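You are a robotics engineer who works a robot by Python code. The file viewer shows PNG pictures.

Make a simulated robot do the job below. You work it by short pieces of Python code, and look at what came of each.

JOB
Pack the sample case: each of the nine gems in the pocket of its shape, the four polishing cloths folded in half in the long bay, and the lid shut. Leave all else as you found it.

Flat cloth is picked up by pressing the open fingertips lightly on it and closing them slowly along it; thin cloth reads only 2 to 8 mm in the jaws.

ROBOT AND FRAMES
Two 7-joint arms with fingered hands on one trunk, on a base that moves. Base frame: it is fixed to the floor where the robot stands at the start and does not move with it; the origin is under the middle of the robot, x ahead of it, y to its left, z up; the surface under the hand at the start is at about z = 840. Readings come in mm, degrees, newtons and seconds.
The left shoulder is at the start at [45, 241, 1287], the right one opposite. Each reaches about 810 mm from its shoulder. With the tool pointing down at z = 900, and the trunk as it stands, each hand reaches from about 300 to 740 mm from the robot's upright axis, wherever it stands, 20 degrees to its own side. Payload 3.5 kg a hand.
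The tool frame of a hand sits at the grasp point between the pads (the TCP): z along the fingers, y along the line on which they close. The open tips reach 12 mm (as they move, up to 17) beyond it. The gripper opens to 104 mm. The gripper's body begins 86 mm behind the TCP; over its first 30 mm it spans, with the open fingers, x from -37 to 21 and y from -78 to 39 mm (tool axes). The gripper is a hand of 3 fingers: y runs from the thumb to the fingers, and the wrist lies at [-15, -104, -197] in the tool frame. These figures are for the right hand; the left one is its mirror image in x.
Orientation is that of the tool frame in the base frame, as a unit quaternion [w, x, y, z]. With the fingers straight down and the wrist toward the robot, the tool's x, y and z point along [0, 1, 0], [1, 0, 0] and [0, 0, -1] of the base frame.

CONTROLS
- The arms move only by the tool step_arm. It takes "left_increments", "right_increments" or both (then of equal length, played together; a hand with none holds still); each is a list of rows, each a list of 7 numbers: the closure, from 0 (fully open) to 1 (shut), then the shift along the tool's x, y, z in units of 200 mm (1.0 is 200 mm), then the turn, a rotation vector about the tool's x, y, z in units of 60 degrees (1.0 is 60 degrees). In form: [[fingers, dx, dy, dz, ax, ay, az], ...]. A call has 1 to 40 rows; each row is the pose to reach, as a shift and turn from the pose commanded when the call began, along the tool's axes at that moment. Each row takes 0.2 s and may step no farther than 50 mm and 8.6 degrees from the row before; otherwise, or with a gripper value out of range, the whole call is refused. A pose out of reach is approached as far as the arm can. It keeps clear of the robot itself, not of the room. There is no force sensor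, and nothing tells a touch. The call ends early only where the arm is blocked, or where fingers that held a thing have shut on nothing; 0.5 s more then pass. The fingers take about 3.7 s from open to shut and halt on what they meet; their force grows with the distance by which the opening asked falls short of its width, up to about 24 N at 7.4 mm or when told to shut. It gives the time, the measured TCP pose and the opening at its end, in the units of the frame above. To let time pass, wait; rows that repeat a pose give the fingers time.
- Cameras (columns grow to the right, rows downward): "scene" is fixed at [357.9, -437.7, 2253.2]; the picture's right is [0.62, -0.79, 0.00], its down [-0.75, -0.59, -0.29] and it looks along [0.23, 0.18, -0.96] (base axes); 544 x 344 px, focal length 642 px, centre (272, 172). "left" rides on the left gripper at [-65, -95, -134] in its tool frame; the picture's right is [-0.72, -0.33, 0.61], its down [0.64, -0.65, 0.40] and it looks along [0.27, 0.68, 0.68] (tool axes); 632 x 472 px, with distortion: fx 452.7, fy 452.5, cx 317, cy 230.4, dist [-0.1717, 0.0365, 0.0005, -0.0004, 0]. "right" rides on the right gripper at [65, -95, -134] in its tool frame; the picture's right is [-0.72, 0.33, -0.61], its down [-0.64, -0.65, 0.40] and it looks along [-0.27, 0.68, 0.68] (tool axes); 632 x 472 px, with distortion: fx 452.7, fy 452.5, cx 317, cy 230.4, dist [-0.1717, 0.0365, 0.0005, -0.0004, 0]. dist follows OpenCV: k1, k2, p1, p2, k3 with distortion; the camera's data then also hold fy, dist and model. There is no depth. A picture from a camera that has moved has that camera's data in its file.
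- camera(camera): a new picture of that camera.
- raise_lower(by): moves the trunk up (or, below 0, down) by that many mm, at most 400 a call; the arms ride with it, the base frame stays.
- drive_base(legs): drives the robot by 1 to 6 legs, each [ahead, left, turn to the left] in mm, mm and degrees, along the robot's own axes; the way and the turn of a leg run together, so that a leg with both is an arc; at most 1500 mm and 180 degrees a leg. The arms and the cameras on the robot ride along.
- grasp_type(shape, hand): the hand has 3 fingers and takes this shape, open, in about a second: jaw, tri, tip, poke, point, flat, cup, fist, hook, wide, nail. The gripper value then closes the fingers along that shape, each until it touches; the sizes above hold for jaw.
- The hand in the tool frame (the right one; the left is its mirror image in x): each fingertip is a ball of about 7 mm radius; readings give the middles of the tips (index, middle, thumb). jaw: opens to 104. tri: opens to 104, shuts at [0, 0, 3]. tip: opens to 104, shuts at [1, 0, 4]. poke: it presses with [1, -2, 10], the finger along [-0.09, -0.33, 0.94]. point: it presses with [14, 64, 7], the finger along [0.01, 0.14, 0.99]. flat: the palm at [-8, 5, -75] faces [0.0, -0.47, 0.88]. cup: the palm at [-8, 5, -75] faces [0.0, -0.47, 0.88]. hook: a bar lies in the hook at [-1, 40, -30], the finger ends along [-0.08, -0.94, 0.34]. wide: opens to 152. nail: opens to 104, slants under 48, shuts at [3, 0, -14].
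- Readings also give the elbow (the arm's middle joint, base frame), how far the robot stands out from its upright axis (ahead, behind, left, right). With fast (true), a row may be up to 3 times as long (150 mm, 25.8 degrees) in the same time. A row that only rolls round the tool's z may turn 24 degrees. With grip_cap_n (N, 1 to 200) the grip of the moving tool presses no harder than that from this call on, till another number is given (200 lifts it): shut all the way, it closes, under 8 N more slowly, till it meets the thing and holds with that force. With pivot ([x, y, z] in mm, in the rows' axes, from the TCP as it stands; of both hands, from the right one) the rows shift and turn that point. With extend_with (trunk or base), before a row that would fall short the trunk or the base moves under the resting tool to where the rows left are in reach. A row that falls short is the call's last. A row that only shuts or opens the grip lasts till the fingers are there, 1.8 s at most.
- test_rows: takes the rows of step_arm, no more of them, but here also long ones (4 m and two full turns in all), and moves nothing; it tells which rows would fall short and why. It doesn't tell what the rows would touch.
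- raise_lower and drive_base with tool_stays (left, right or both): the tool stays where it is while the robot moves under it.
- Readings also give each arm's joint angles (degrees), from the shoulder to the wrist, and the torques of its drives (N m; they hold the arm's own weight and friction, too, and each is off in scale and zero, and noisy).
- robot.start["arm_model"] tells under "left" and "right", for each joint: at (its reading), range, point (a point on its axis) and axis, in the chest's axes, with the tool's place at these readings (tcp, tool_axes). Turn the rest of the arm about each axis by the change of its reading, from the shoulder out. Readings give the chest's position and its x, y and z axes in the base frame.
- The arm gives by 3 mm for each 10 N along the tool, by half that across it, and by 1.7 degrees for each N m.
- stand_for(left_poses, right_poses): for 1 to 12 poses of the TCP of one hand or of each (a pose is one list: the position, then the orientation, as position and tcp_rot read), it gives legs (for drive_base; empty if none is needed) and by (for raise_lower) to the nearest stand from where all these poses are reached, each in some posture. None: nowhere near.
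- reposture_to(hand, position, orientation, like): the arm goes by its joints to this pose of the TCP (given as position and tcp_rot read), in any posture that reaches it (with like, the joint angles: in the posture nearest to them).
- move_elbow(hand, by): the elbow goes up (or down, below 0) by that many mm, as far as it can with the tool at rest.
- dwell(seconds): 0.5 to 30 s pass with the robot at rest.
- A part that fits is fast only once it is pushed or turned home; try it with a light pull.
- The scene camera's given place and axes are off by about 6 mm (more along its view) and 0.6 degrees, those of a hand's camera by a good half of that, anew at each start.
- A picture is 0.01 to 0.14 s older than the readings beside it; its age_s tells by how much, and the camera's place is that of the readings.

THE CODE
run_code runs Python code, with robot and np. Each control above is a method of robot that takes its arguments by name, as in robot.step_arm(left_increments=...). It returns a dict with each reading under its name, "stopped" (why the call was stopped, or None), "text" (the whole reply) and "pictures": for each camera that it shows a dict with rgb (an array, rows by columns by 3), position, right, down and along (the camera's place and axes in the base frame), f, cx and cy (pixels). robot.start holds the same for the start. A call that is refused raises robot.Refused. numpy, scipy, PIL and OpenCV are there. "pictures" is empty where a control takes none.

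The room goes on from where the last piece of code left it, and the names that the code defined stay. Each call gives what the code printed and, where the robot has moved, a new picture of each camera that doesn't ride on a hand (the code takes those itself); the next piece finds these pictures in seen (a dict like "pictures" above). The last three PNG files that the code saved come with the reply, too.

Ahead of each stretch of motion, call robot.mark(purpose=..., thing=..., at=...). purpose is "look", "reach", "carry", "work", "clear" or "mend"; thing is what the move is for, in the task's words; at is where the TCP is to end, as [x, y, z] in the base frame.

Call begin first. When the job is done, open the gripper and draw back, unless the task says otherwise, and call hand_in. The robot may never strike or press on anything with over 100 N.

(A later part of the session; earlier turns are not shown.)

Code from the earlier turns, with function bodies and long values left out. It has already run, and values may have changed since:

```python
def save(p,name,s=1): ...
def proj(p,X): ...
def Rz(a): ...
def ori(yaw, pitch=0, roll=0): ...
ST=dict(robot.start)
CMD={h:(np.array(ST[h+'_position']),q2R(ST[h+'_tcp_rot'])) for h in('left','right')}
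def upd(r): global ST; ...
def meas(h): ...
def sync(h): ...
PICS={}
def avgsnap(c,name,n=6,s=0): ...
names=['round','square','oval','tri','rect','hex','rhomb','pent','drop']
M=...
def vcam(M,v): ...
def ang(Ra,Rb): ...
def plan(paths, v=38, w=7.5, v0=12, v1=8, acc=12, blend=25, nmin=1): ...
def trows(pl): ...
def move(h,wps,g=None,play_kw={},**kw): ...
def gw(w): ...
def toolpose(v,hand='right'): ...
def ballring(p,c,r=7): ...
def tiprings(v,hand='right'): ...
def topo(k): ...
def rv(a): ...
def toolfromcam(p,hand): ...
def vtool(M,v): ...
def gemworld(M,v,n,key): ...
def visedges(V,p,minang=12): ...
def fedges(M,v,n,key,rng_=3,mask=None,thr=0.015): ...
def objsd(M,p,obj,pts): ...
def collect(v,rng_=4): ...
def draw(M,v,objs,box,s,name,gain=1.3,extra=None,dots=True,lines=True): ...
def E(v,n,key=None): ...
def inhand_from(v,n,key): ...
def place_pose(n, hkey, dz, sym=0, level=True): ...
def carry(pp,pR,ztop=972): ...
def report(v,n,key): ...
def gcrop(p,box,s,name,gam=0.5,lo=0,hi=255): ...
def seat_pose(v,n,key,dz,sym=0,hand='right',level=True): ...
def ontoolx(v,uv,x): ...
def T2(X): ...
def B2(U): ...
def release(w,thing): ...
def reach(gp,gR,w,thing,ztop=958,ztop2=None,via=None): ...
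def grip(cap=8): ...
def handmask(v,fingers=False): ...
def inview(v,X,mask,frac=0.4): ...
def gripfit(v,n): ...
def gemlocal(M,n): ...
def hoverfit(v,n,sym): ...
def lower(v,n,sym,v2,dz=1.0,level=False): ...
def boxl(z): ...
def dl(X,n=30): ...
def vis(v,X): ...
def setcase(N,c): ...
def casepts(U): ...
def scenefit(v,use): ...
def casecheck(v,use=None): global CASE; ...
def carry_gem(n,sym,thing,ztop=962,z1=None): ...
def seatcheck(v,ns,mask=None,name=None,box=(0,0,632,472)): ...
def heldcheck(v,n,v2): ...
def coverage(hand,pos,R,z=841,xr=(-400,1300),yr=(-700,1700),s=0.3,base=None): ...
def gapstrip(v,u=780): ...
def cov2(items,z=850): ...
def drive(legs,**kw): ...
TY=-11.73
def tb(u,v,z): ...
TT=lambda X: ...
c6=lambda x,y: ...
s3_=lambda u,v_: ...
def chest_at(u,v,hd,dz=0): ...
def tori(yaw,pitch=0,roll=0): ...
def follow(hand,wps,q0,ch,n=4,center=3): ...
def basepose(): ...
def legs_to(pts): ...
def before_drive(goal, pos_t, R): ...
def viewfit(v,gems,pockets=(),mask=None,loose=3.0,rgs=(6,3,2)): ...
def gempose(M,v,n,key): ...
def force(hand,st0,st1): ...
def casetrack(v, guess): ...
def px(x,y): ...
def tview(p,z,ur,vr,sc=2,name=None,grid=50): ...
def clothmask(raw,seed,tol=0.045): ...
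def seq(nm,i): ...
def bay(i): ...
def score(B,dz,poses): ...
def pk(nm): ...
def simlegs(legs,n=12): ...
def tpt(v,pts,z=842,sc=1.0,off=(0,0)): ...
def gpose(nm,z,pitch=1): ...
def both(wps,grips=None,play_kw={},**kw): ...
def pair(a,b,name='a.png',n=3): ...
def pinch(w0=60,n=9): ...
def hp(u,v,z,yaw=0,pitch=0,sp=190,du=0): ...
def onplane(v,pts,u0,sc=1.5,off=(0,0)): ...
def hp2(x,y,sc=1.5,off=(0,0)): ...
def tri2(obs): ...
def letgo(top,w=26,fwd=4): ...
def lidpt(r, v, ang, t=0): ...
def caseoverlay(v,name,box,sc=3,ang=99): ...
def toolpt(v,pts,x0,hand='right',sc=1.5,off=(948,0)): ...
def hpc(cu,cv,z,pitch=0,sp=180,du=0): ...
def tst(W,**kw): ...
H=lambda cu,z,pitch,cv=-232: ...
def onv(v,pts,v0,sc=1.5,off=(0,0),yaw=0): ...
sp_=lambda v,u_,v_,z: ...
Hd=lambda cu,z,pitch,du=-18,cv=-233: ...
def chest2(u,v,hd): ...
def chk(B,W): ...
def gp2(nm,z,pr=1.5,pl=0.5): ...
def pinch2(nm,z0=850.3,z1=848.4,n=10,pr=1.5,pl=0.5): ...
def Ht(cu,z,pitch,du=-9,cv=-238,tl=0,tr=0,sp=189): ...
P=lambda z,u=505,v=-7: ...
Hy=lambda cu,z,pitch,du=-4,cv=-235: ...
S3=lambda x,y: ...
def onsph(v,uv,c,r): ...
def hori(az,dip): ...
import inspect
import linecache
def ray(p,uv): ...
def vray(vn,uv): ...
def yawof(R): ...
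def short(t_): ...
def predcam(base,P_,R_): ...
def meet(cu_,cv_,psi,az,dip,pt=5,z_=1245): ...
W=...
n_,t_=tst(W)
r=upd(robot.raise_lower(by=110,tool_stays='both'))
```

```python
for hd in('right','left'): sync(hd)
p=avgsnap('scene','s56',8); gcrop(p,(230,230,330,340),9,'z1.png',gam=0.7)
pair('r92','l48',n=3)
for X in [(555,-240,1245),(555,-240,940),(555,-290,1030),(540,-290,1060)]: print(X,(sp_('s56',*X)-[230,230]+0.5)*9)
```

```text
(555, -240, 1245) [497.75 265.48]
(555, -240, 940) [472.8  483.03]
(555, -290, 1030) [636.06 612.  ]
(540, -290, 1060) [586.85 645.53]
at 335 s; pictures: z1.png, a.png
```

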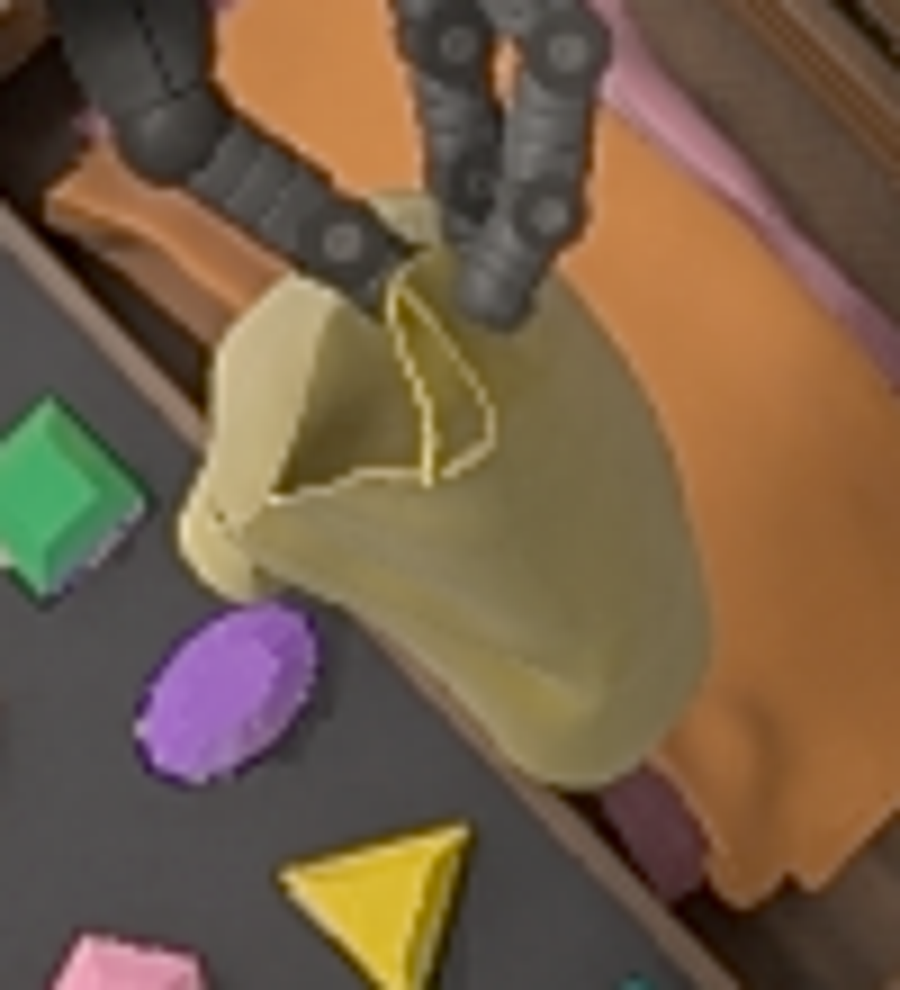

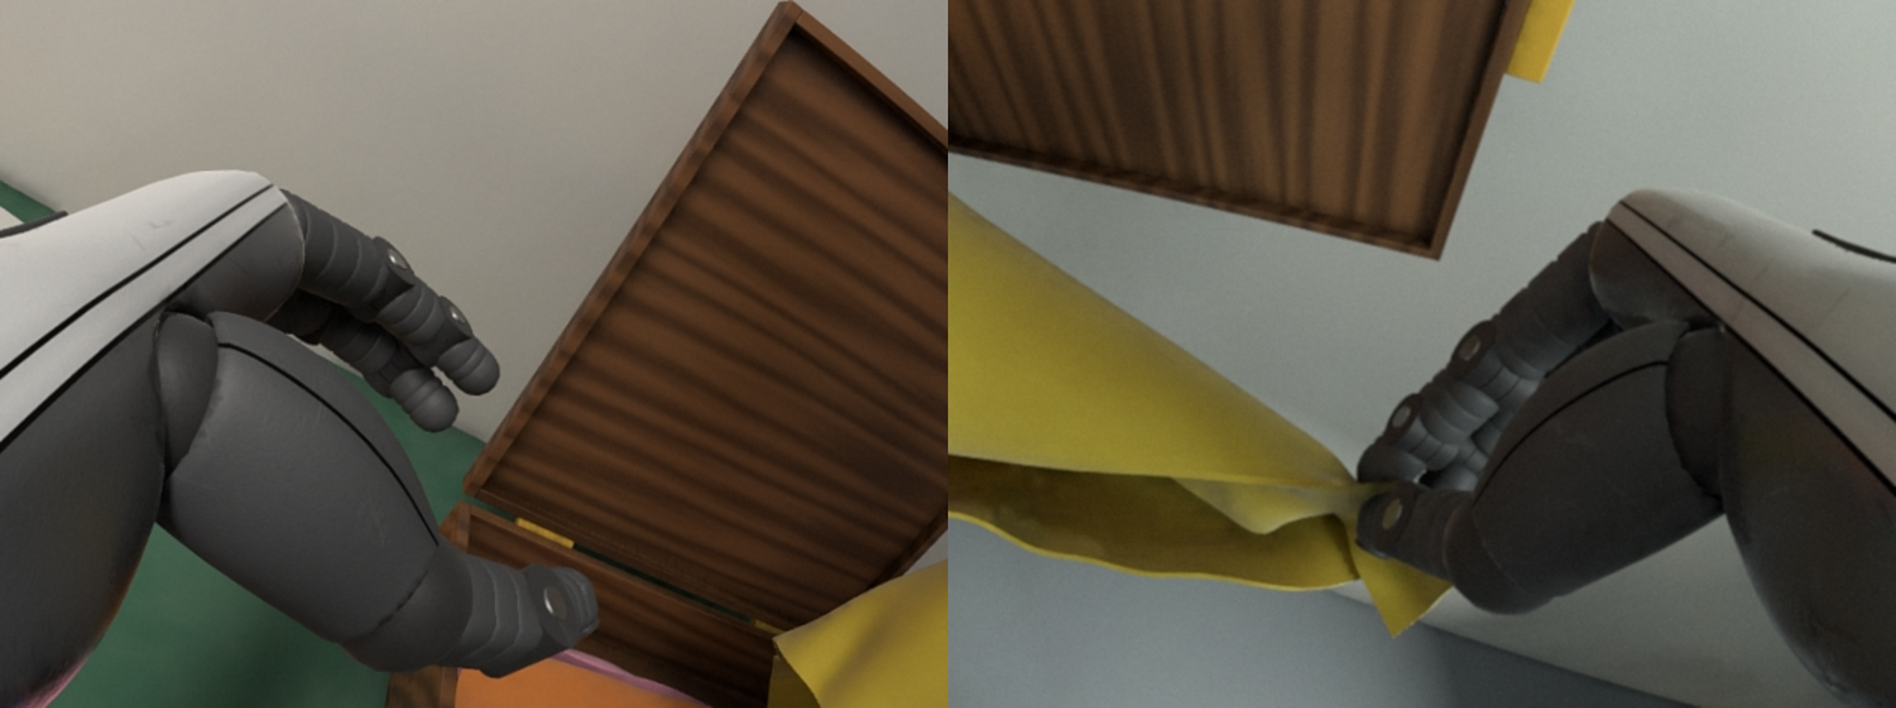

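```python
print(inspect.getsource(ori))
import types,re
used={}
for k_,f_ in list(globals().items()):
    if isinstance(f_,types.FunctionType) and f_.__code__.co_filename.startswith('code'):
        def names(co):
            s_=set(co.co_names)
            for c2 in co.co_consts:
                if isinstance(c2,types.CodeType): s_|=names(c2)
            return s_
        for n2 in names(f_.__code__):
            if n2 in ('Q','P0','R0','P_','R_','pc','am','pr','im','c_','d_','t_','X','q','Pn','ims','src','f','nm','k','p','az','dip','tg','a','n_','yaw','pt','pl','uv','short','meet','W','r','hd','yawof','vray','predcam'):
                used.setdefault(n2,[]).append(k_)
print(used)
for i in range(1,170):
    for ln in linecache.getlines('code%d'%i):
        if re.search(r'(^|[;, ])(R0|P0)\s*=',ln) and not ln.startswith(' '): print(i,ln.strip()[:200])
print((Rz(-TY)@CMD['right'][1]).round(2))
```

```text
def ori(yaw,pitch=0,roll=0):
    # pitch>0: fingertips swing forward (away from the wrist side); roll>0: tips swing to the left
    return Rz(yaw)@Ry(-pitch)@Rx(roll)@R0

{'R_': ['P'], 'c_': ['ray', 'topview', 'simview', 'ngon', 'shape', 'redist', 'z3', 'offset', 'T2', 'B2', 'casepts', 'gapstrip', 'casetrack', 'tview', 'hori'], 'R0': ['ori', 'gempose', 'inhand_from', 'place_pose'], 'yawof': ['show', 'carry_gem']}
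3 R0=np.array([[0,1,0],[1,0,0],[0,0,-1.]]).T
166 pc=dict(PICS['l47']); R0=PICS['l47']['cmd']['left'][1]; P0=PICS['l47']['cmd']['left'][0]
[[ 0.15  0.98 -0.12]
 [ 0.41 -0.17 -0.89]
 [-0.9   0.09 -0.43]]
at 335 s; pictures: none, as the robot has not moved
```

```python
R0=np.array([[0,1,0],[1,0,0],[0,0,-1.]]).T
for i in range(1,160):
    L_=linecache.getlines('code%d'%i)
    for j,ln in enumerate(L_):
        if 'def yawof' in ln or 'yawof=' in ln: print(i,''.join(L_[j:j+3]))
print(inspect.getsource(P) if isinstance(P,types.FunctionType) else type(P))
save(PICS['l48'],'z1.png',2); save(PICS['r92'],'z2.png',2)
```

```text
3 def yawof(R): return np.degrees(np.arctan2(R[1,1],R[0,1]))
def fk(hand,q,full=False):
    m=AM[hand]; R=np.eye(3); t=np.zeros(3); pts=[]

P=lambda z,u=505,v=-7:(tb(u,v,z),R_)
at 335 s; pictures: z1.png, z2.png
```

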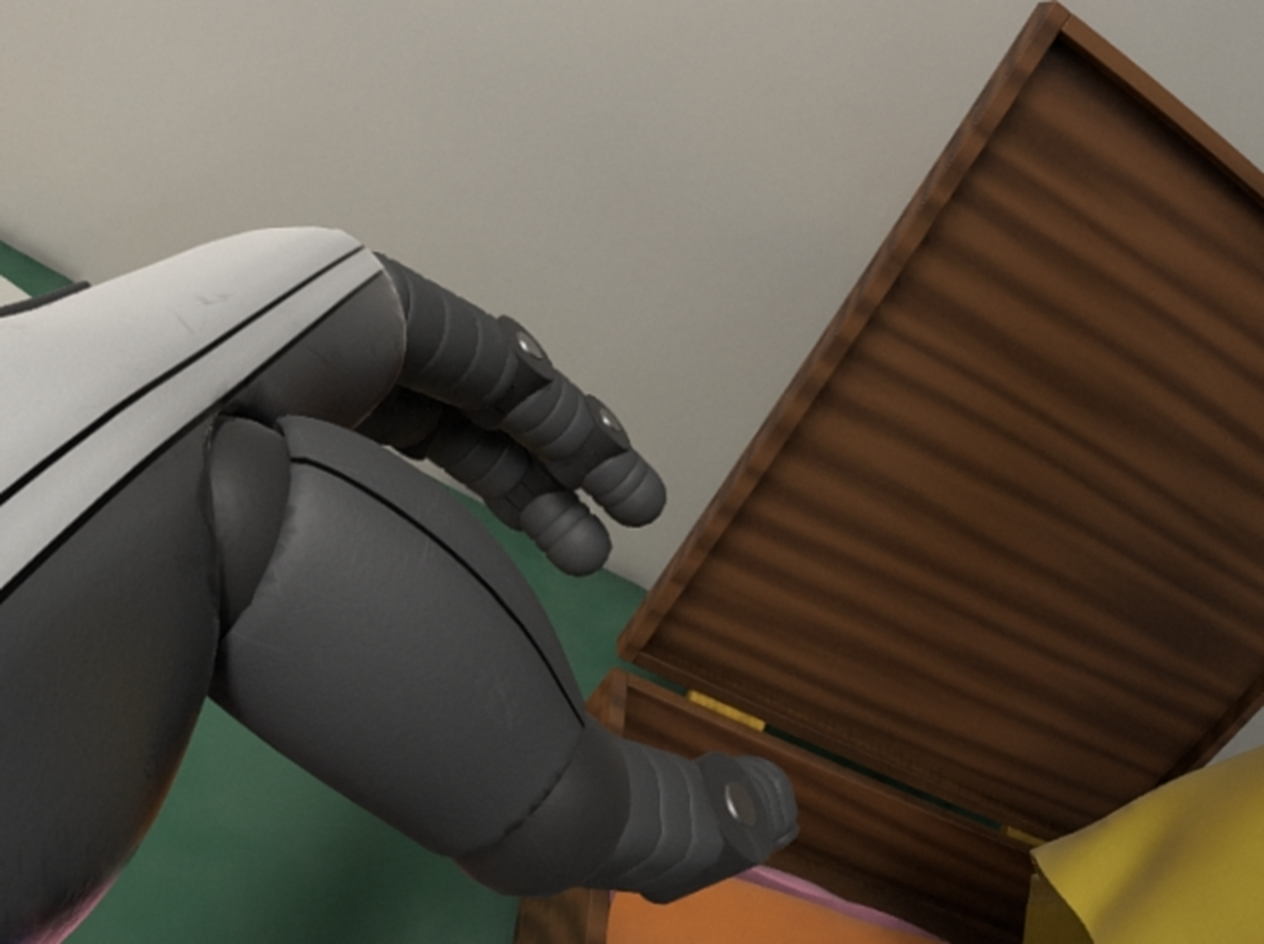

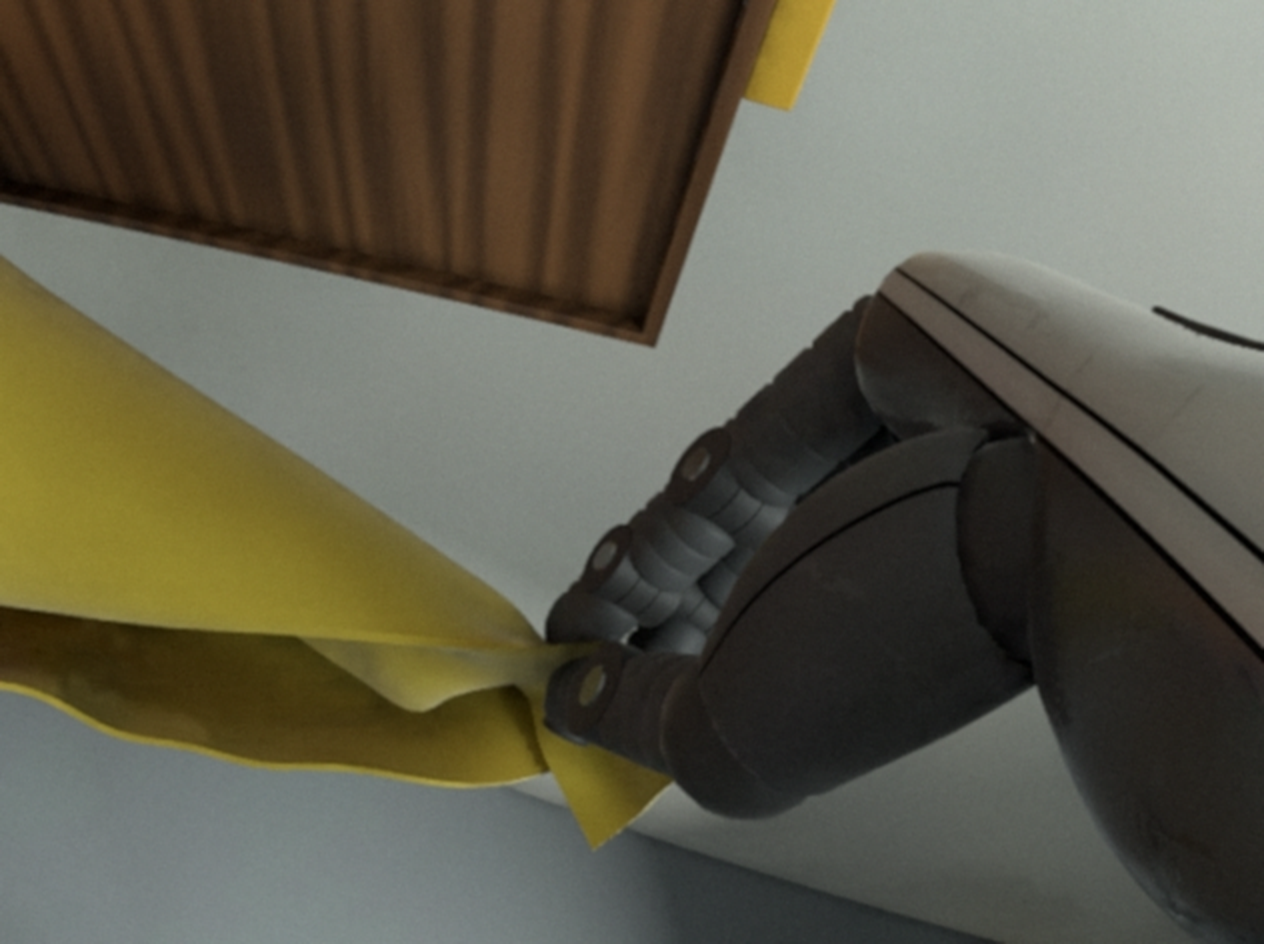

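```python
def yawof(R): return np.degrees(np.arctan2(R[1,1],R[0,1]))
for z_ in (1120,1080,1040,1000):
    print(z_,tpt('s56',[(270,500),(182,530),(240,598),(215,370),(570,790),(710,640),(400,195)],z_,9,(-230*9,-230*9)).tolist())
Pn=CMD['right'][0]
for uv in [(516,425),(548,471),(631,374),(514,471)]:
    c1,d1=vray('l48',uv); print(uv)
    for t1 in np.arange(260,460,30):
        X=c1+d1*t1; print('   ',TT(X)[0].round(0),'dist %.0f'%np.linalg.norm(X-Pn),((proj(vcam(M,'s56'),X[None])[0]-[230,230]+.5)*9).round(0))
for az,dip in [(-30,10),(-40,10),(-50,10)]:
    R_=hori(az,dip); tg=tb(505,-245,1045); P_=tg-R_@np.array([0,20,85.])
    pl=plan({'left':[(P_,R_),(tg,R_)]}); print('    ',az,dip,TT(P_),short(trows(pl)))
```

```text
1120 [[506.4, -232.0], [489.7, -225.3], [489.8, -242.6], [514.6, -205.8], [514.2, -311.6], [553.4, -307.9], [564.6, -203.3]]
1080 [[508.9, -227.9], [491.7, -220.9], [491.8, -238.8], [517.4, -200.7], [517.1, -310.2], [557.6, -306.4], [569.2, -198.1]]
1040 [[511.5, -223.7], [493.6, -216.4], [493.7, -235.0], [520.3, -195.6], [519.9, -308.8], [561.8, -304.9], [573.8, -192.9]]
1000 [[514.1, -219.5], [495.6, -212.0], [495.7, -231.1], [523.1, -190.5], [522.7, -307.4], [566.0, -303.4], [578.4, -187.7]]
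(516, 425)
    [ 529. -134. 1056.] dist 218 [ 54. 110.]
    [ 546. -154. 1042.] dist 221 [180. 142.]
    [ 563. -174. 1027.] dist 227 [304. 172.]
    [ 580. -194. 1013.] dist 237 [426. 202.]
    [ 597. -214.  999.] dist 251 [545. 232.]
    [ 614. -234.  984.] dist 267 [662. 261.]
    [ 631. -254.  970.] dist 285 [776. 289.]
(548, 471)
    [ 507. -150. 1055.] dist 215 [ 24. 235.]
    [ 522. -172. 1041.] dist 217 [148. 280.]
    [ 536. -194. 1027.] dist 223 [270. 324.]
    [ 551. -216. 1012.] dist 233 [389. 367.]
    [ 566. -238.  998.] dist 247 [506. 409.]
    [ 580. -260.  984.] dist 263 [622. 451.]
    [ 595. -281.  969.] dist 281 [735. 491.]
(631, 374)
    [ 532. -160. 1112.] dist 156 [135. 148.]
    [ 549. -184. 1104.] dist 151 [277. 185.]
    [ 566. -207. 1097.] dist 152 [418. 222.]
    [ 584. -230. 1089.] dist 159 [558. 258.]
    [ 601. -253. 1081.] dist 170 [697. 295.]
    [ 619. -276. 1073.] dist 186 [834. 331.]
    [ 636. -299. 1065.] dist 205 [970. 366.]
(514, 471)
    [ 510. -139. 1043.] dist 229 [  6. 196.]
    [ 525. -160. 1028.] dist 233 [127. 236.]
    [ 540. -181. 1012.] dist 241 [245. 276.]
    [ 555. -201.  996.] dist 251 [361. 314.]
    [ 570. -222.  980.] dist 265 [474. 351.]
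    [ 585. -243.  965.] dist 281 [585. 388.]
    [ 600. -263.  949.] dist 300 [693. 424.]
     -30 10 [[ 422.51 -220.47 1059.76]] OK
     -40 10 [[ 428.02 -206.51 1059.76]] OK
     -50 10 [[ 435.87 -193.73 1059.76]] OK
at 335 s; pictures: scene
```

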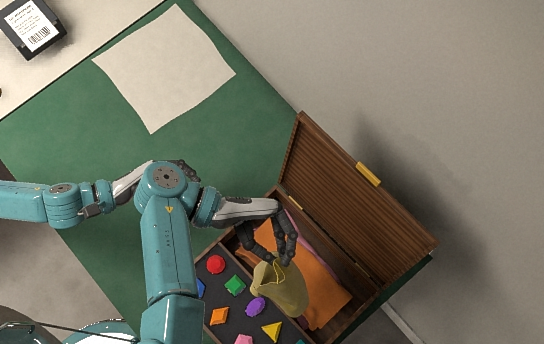

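```python
Wl=[(tb(455,-100,1068),hori(-48,14)),(tb(418,-212,1058),hori(-30,10))]
robot.mark(purpose='reach',thing='yellow polishing cloth',at=Wl[-1][0].tolist())
r=move('left',Wl,play_kw=dict(quiet=True))
pair('r93','l49',n=4); save(PICS['l49'],'z1.png',2)
p=avgsnap('scene','s57',8); gcrop(p,(200,220,330,340),8,'z2.png',gam=0.7)
```

```text
NOT MOVED: left hand would fall short: row 7, 8, 9 (row 7: the arm would meet the robot's body; short by 20.0 mm and 3.0 degrees; no clear posture reaches the last pose from here; it does with the base -100.0 mm ahead and 0.0 to the left; it does with the tool turned by [-4.0, 3.0, -30.0] degrees about the base axes; with extend_with the robot looks for a place from which the rows are in reach)
left fingertips at the last pose, as now bent (base frame): [[393.0, -269.0, 1064.0], [391.0, -267.0, 1047.0], [344.0, -321.0, 1058.0]]
at 335 s; pictures: scene, a.png, z1.png, z2.png
```

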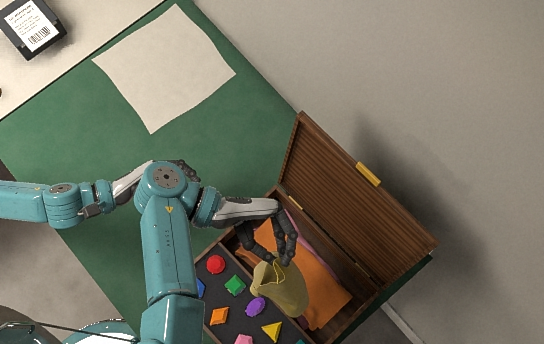

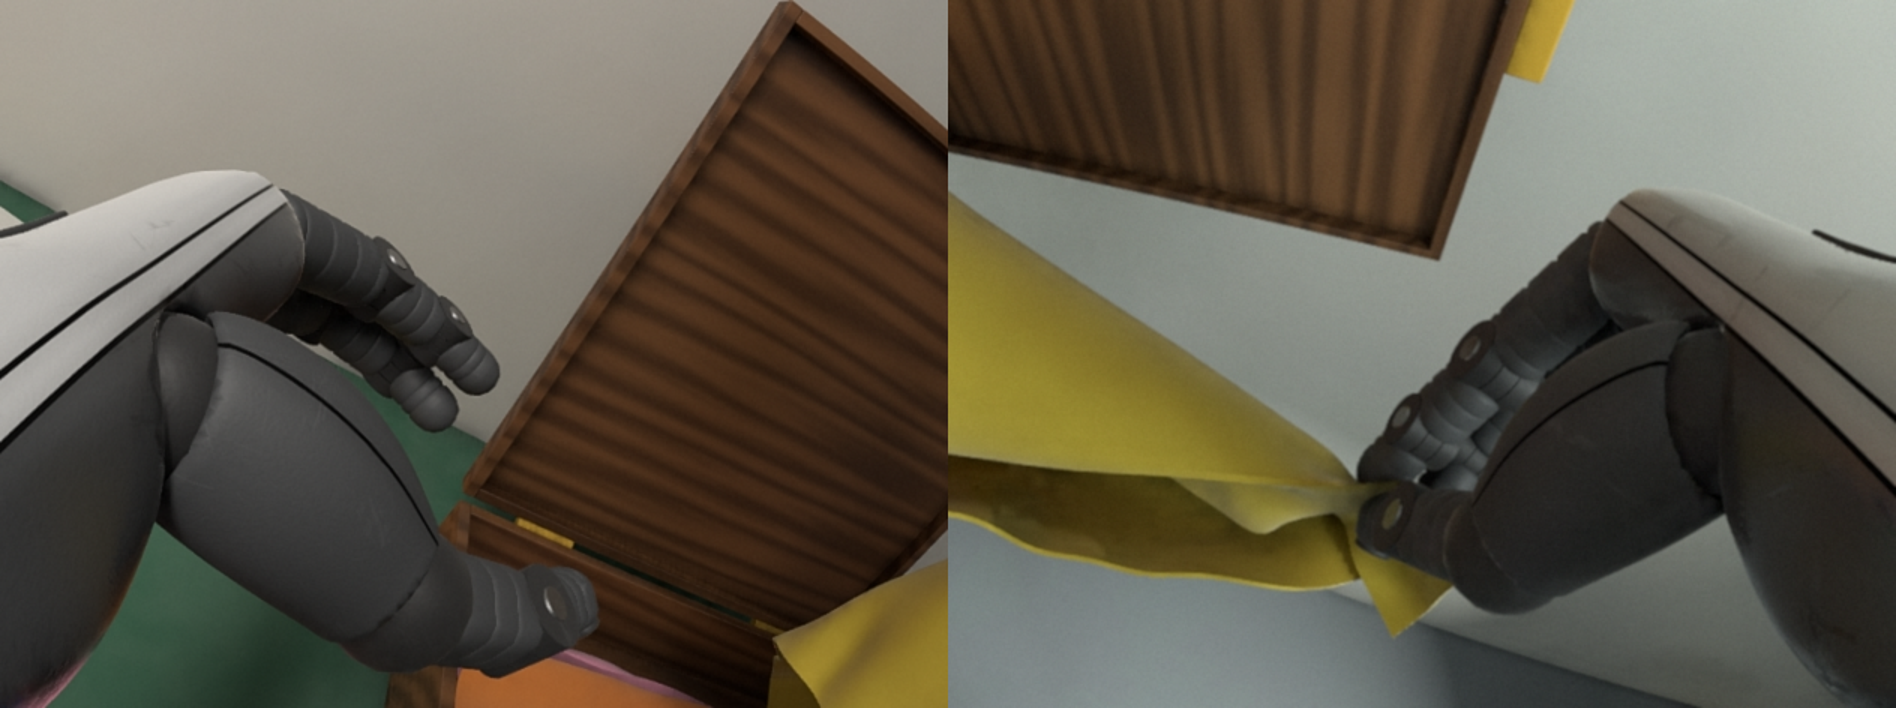

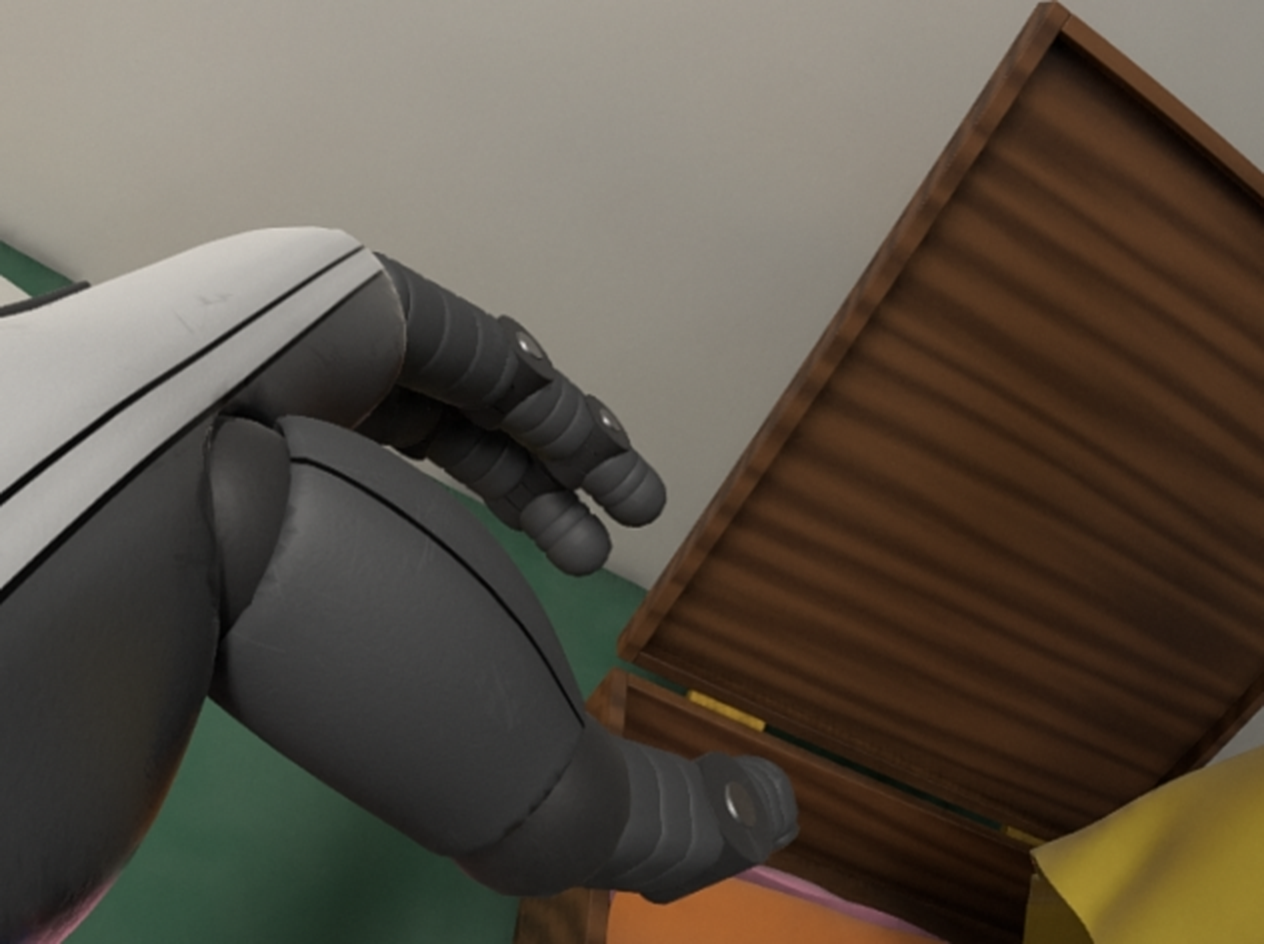

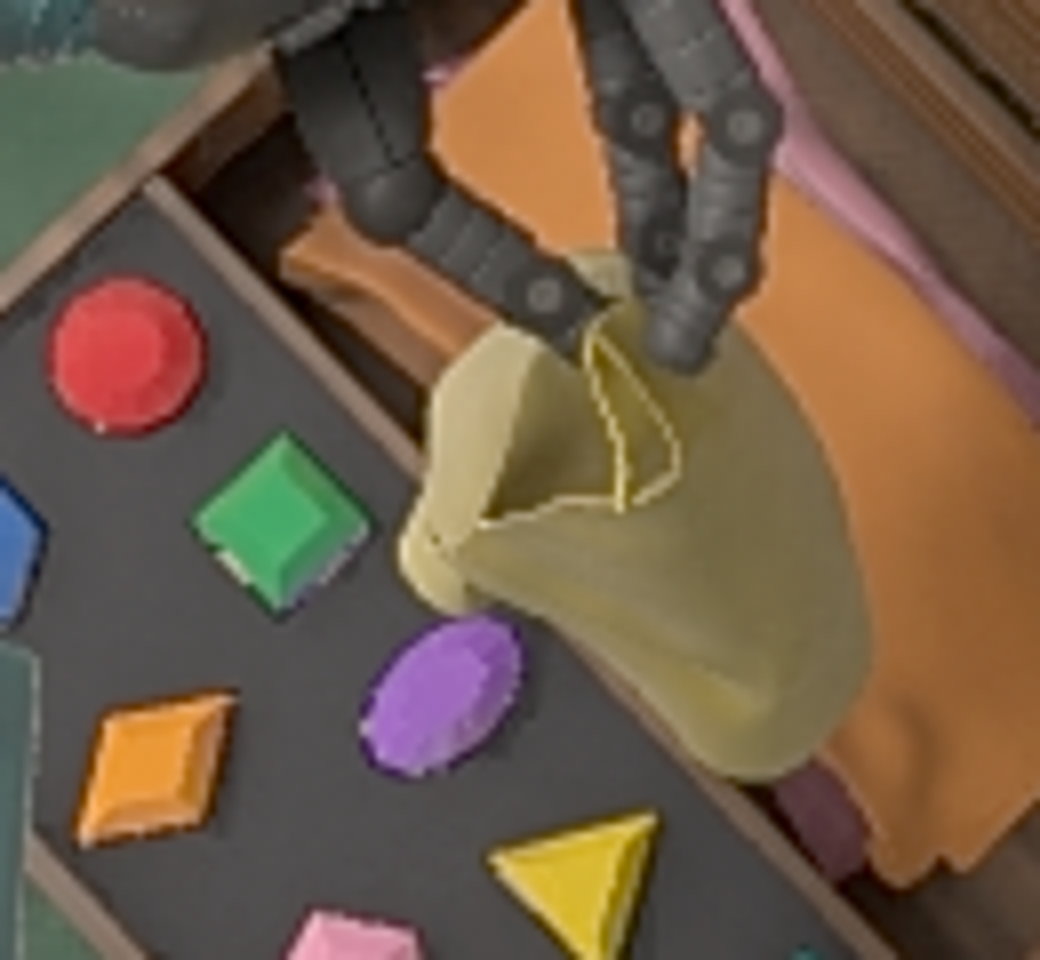

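```python
Rr=CMD['right'][1]
W=[{'right':(tb(585,-240,1245),Rr),'left':(tb(490,-100,1068),hori(-50,14))},
   {'right':(tb(612,-240,1245),Rr),'left':(tb(475,-205,1058),hori(-34,10))}]
n_,t_=tst(W); print(n_,short(t_))
if 'short' not in t_:
    robot.mark(purpose='reach',thing='yellow polishing cloth',at=W[-1]['left'][0].tolist())
    r=both(W,play_kw=dict(quiet=True))
    pair('r93','l49',n=4); save(PICS['l49'],'z1.png',2)
    p=avgsnap('scene','s57',8); gcrop(p,(220,200,350,320),8,'z2.png',gam=0.7)
```

```text
8 OK
at 342 s; pictures: scene, a.png, z1.png, z2.png
```

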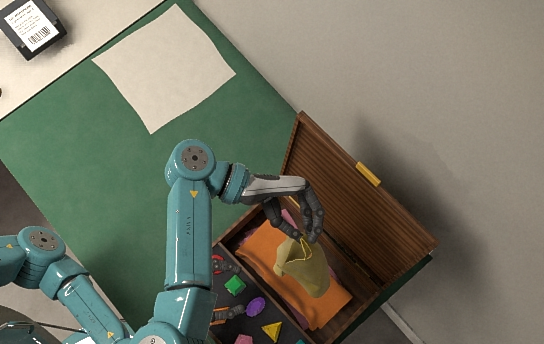

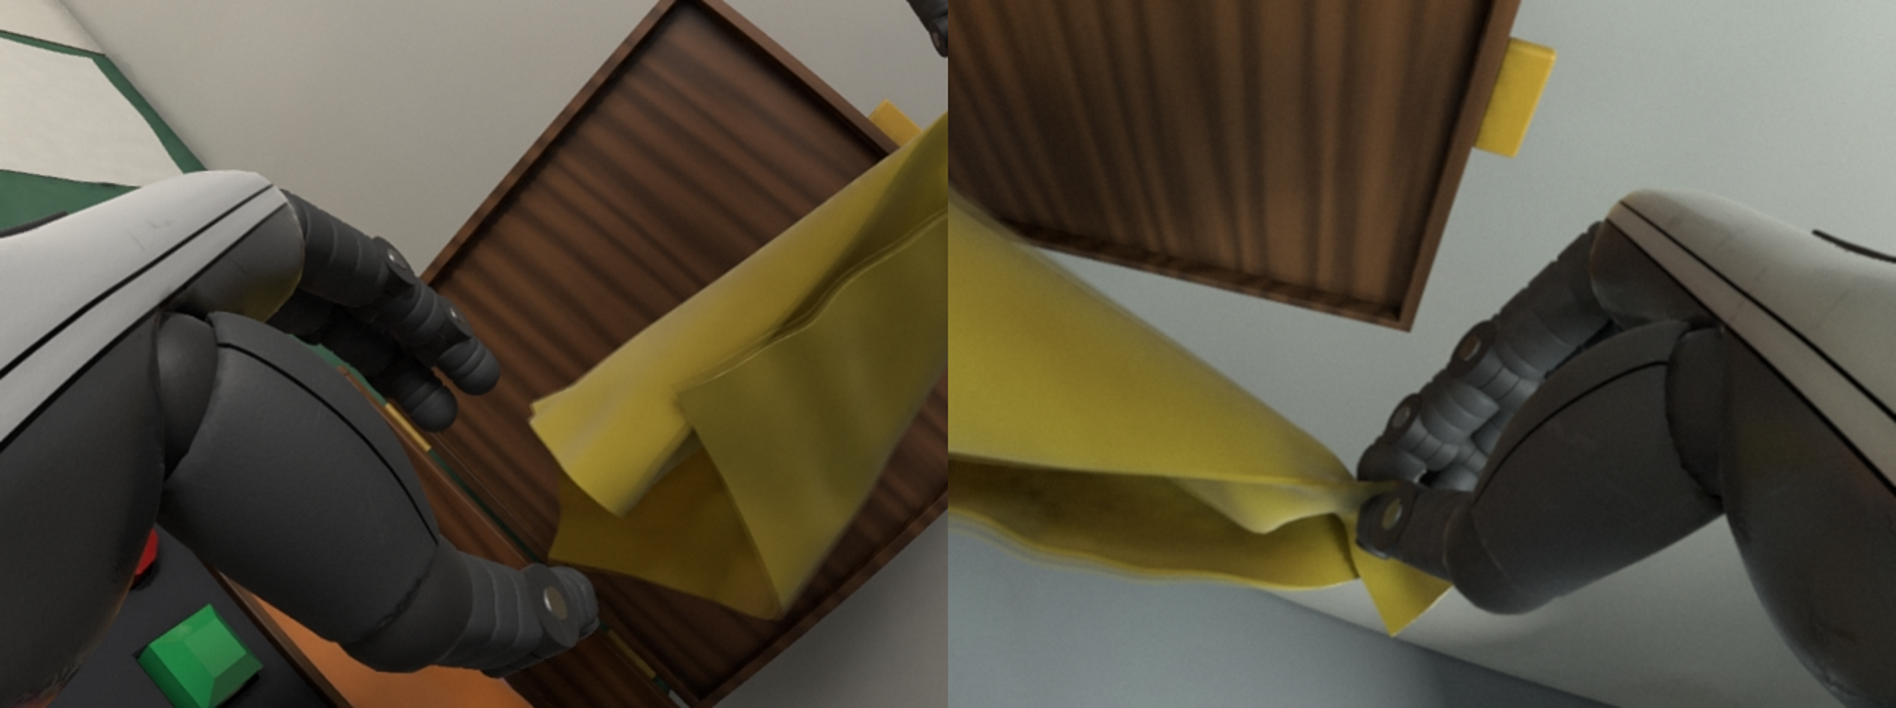

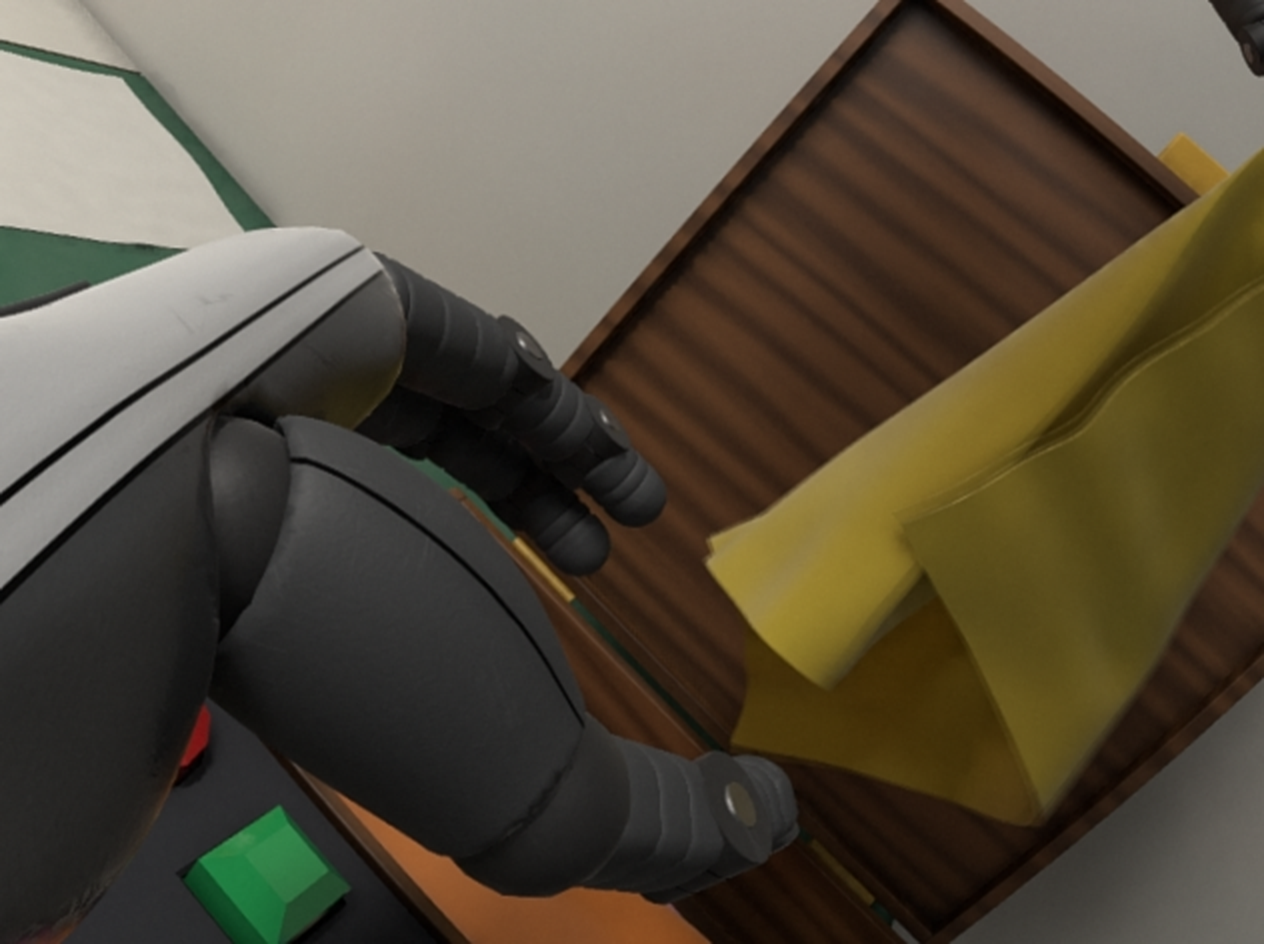

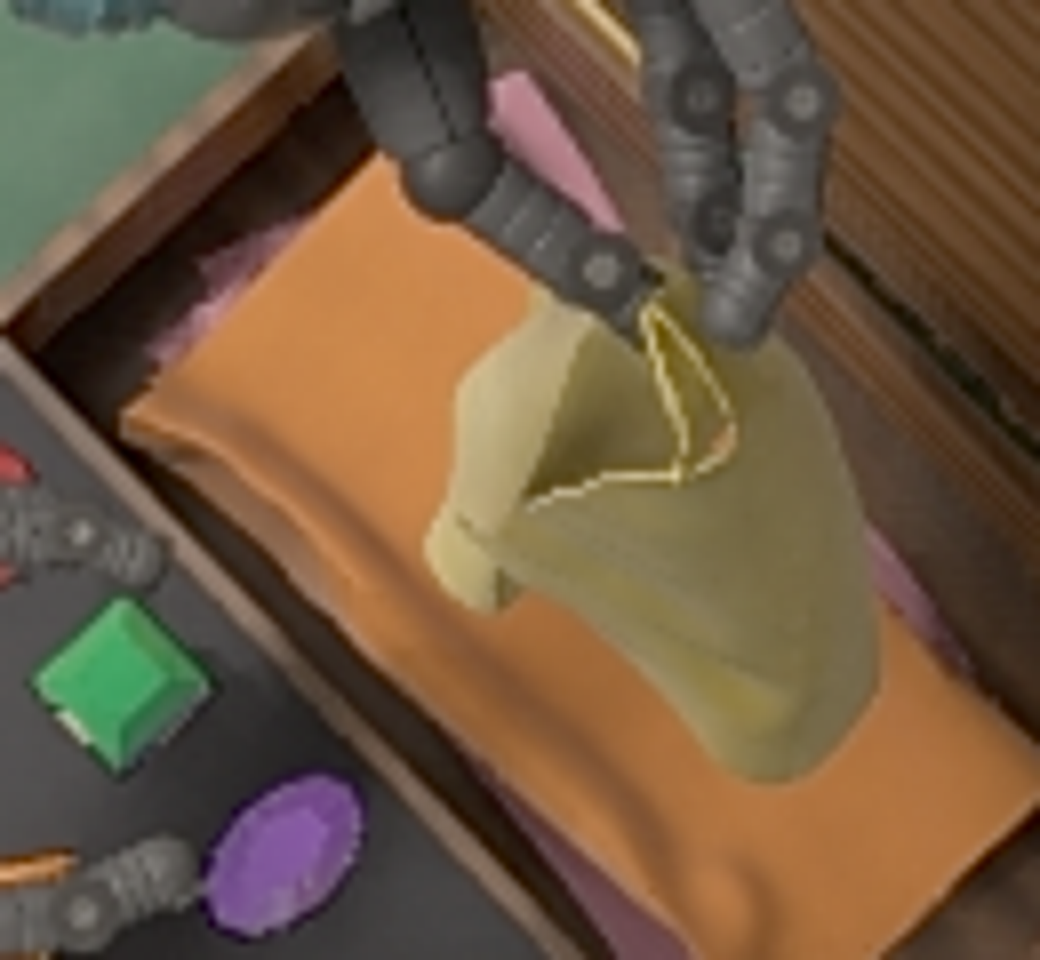

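```python
pair('r94','l50',n=4); gcrop(PICS['l50'],(320,180,580,440),4,'z1.png',gam=0.7)
p=avgsnap('scene','s58',8); gcrop(p,(260,230,340,310),12,'z2.png',gam=0.7)
```

```text
at 342 s; pictures: a.png, z1.png, z2.png
```

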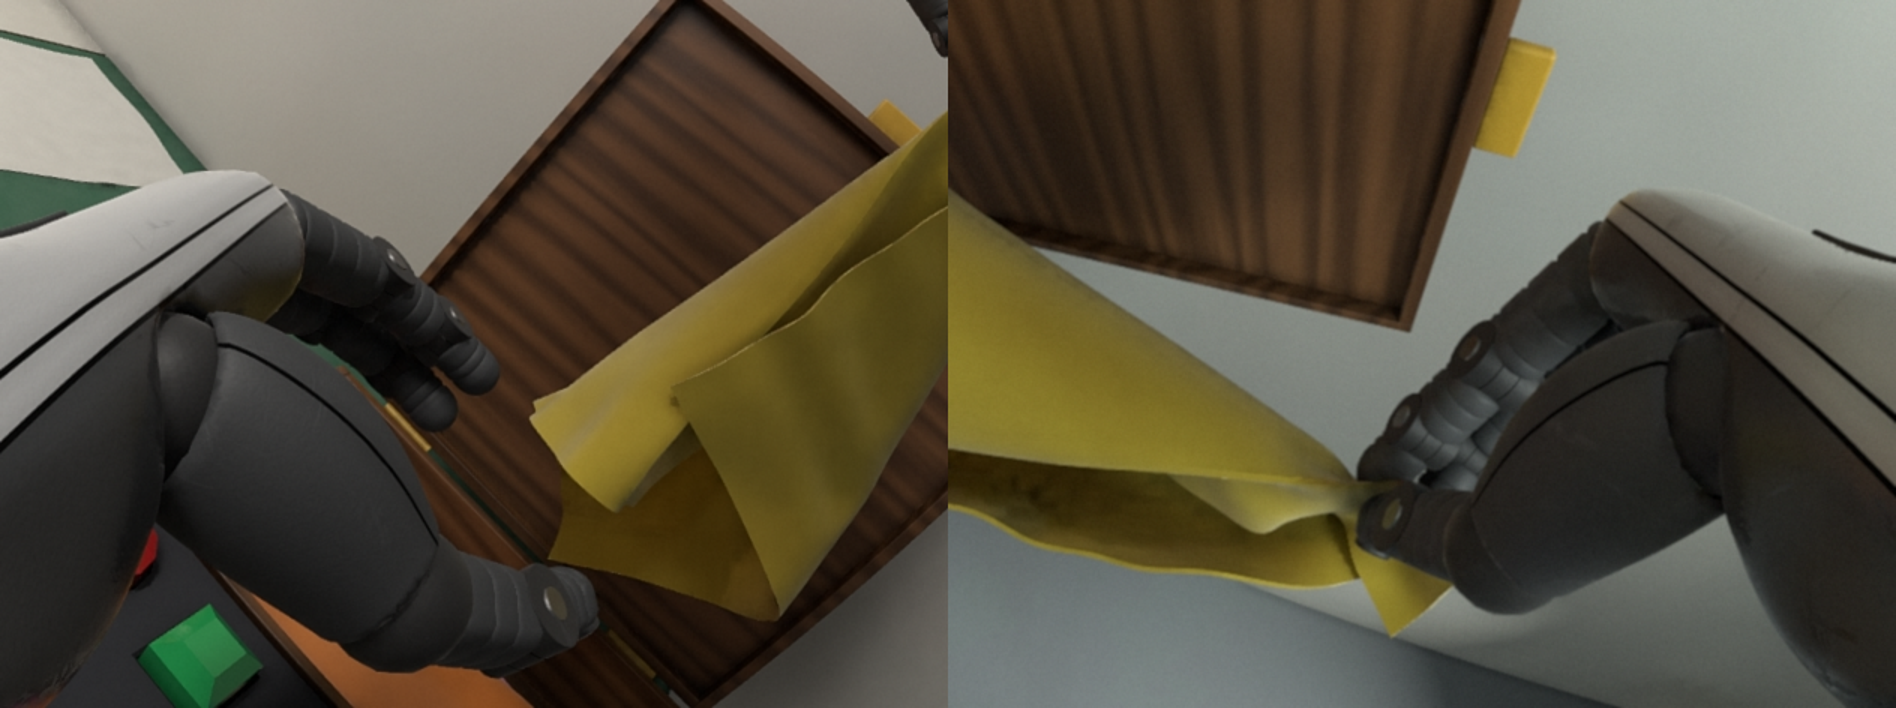

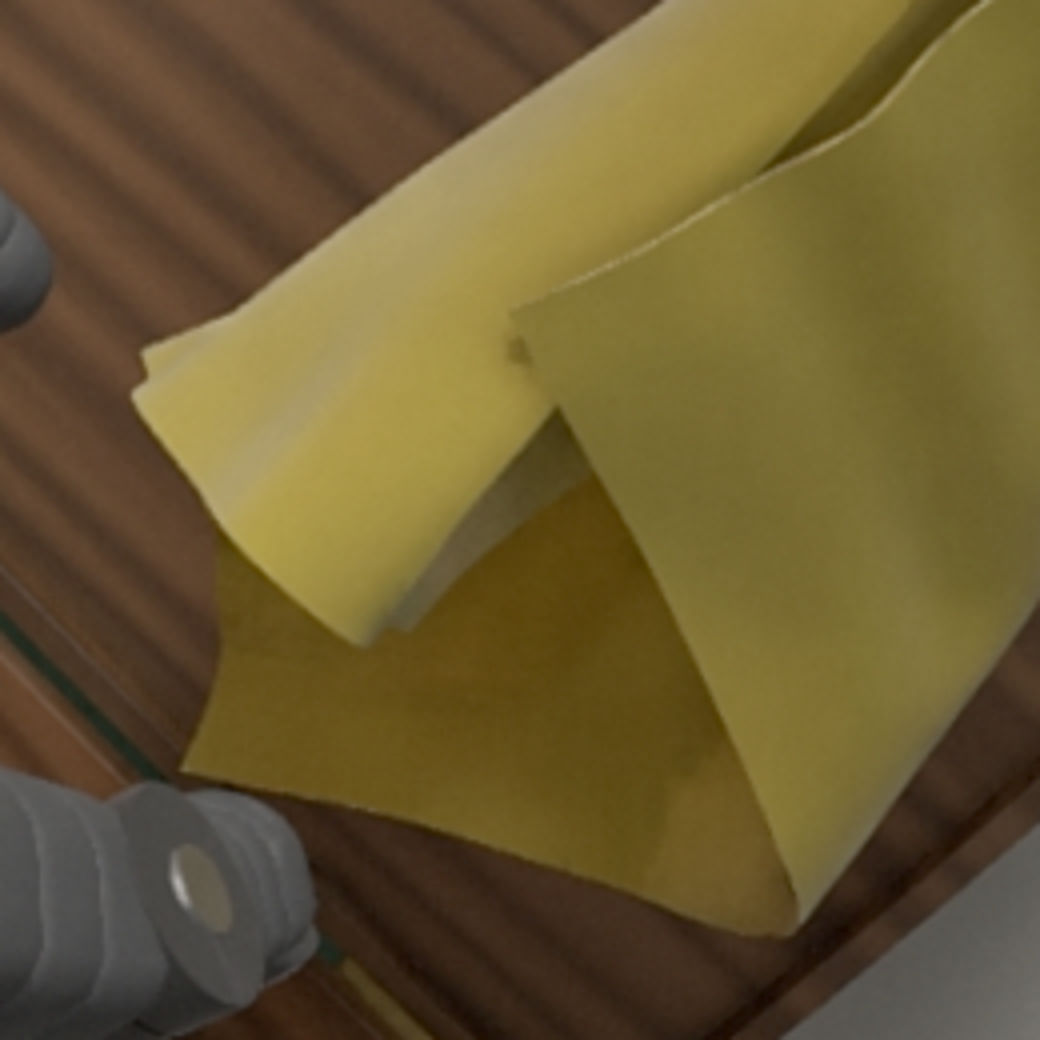

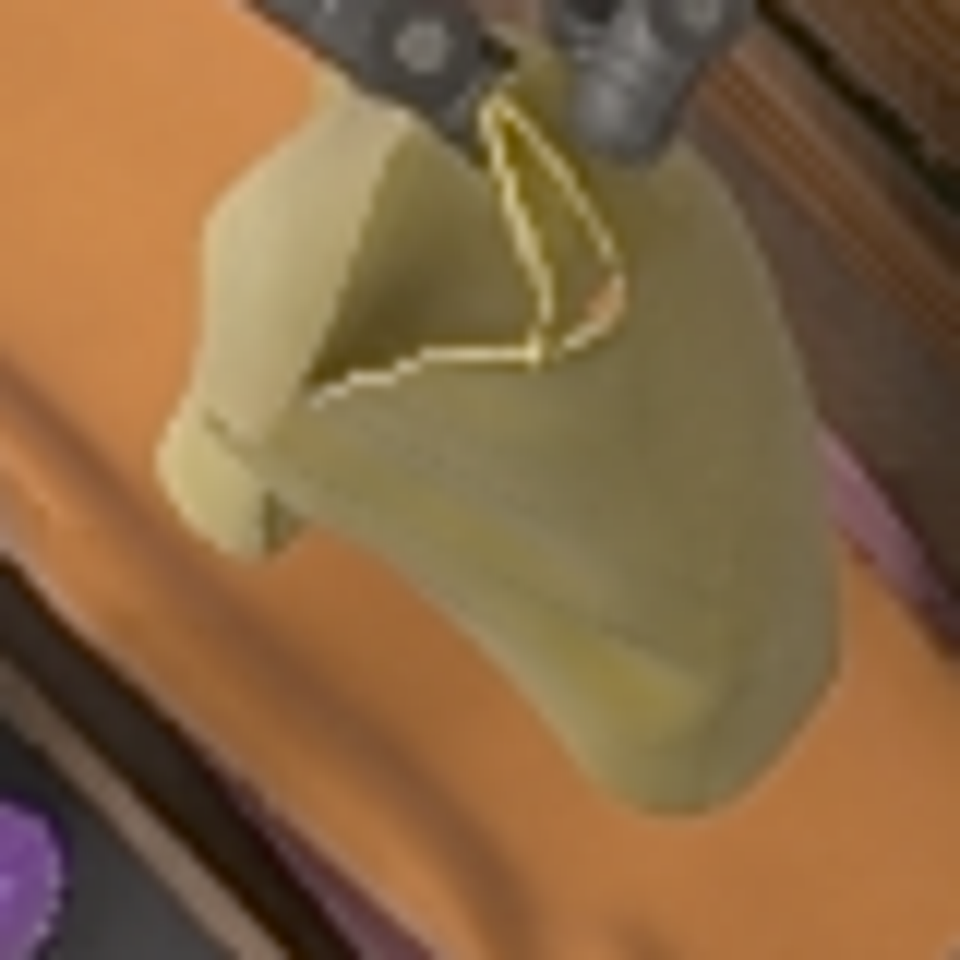

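```python
Lp=lambda x,y:hp2(x,y,4,(-320*4,-180*4)); Sp=lambda x,y:hp2(x,y,12,(-260*12,-230*12))
for nm_,a_,b_ in [('roll R',(365,648),(255,555)),('roll L',(228,540),(158,462)),('roll mid',(290,598),(195,525)),('corner',(410,632),(305,520)),('other corner',(512,312),(212,418)),('lobe far',(132,395),(208,232)),('other bottom',(795,925),(620,800))]:
    X,res=tri2([('l50',Lp(*a_)),('s58',Sp(*b_))]); print(nm_,X,res,'dist %.0f'%np.linalg.norm(tb(*X)-CMD['right'][0]))
```

```text
roll R [ 552.4 -238.7 1043.5] [np.float64(1.9), np.float64(1.9)] dist 210
roll L [ 550.9 -216.4 1040.4] [np.float64(0.8), np.float64(0.8)] dist 215
roll mid [ 548.7 -227.8 1042.1] [np.float64(0.8), np.float64(0.8)] dist 213
corner [ 561.4 -241.1 1046.4] [np.float64(3.0), np.float64(3.0)] dist 205
other corner [ 556.7 -221.6 1089.8] [np.float64(0.2), np.float64(0.2)] dist 166
lobe far [ 581.9 -191.3 1031.4] [np.float64(0.6), np.float64(0.6)] dist 221
other bottom [ 567.7 -306.9 1055.3] [np.float64(4.5), np.float64(4.5)] dist 206
at 342 s; pictures: none, as the robot has not moved
```

```python
for az,dip in [(-10,0),(-15,0),(-20,0),(-25,0),(-15,8),(-20,8)]:
    R_=hori(az,dip); tg=tb(566,-222,1061)
    pl=plan({'left':[(tg-R_@np.array([0,0,45.]),R_),(tg,R_)]},v=25); print(az,dip,len(pl['left']),short(trows(pl)))
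```

```text
-10 0 7 left hand would fall short: row 3, 4, 5, 6, 7 (row 3: the arm would meet the robot's body; short by 7.0 mm and 4.0 degrees; no clear posture reaches the last pose from here; it does with the base 0.0 
-15 0 7 left hand would fall short: row 3, 4, 5, 6, 7 (row 3: the arm would meet the robot's body; short by 4.0 mm and 2.0 degrees; the last pose is in reach with the trunk moved by -50.0 mm; with extend_with
-20 0 6 left hand would fall short: row 3, 4, 5, 6 (row 3: the arm would meet the robot's body; short by 10.0 mm and 4.0 degrees; the last pose is in reach with the trunk moved by -100.0 mm; with extend_with 
-25 0 6 left hand would fall short: row 3, 4, 5, 6 (row 3: the arm would meet the robot's body; short by 6.0 mm and 2.0 degrees; another posture of the arm reaches the last pose; with extend_with the robot lo
-15 8 6 left hand would fall short: row 3, 4, 5, 6 (row 3: the arm would meet the robot's body; short by 8.0 mm and 3.0 degrees; the last pose is in reach with the trunk moved by -100.0 mm; with extend_with t
-20 8 6 left hand would fall short: row 5, 6 (row 5: the arm would meet the robot's body; short by 18.0 mm and 0.0 degrees; the last pose is in reach with the trunk moved by -100.0 mm; with extend_with the ro
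at 342 s; pictures: scene
```

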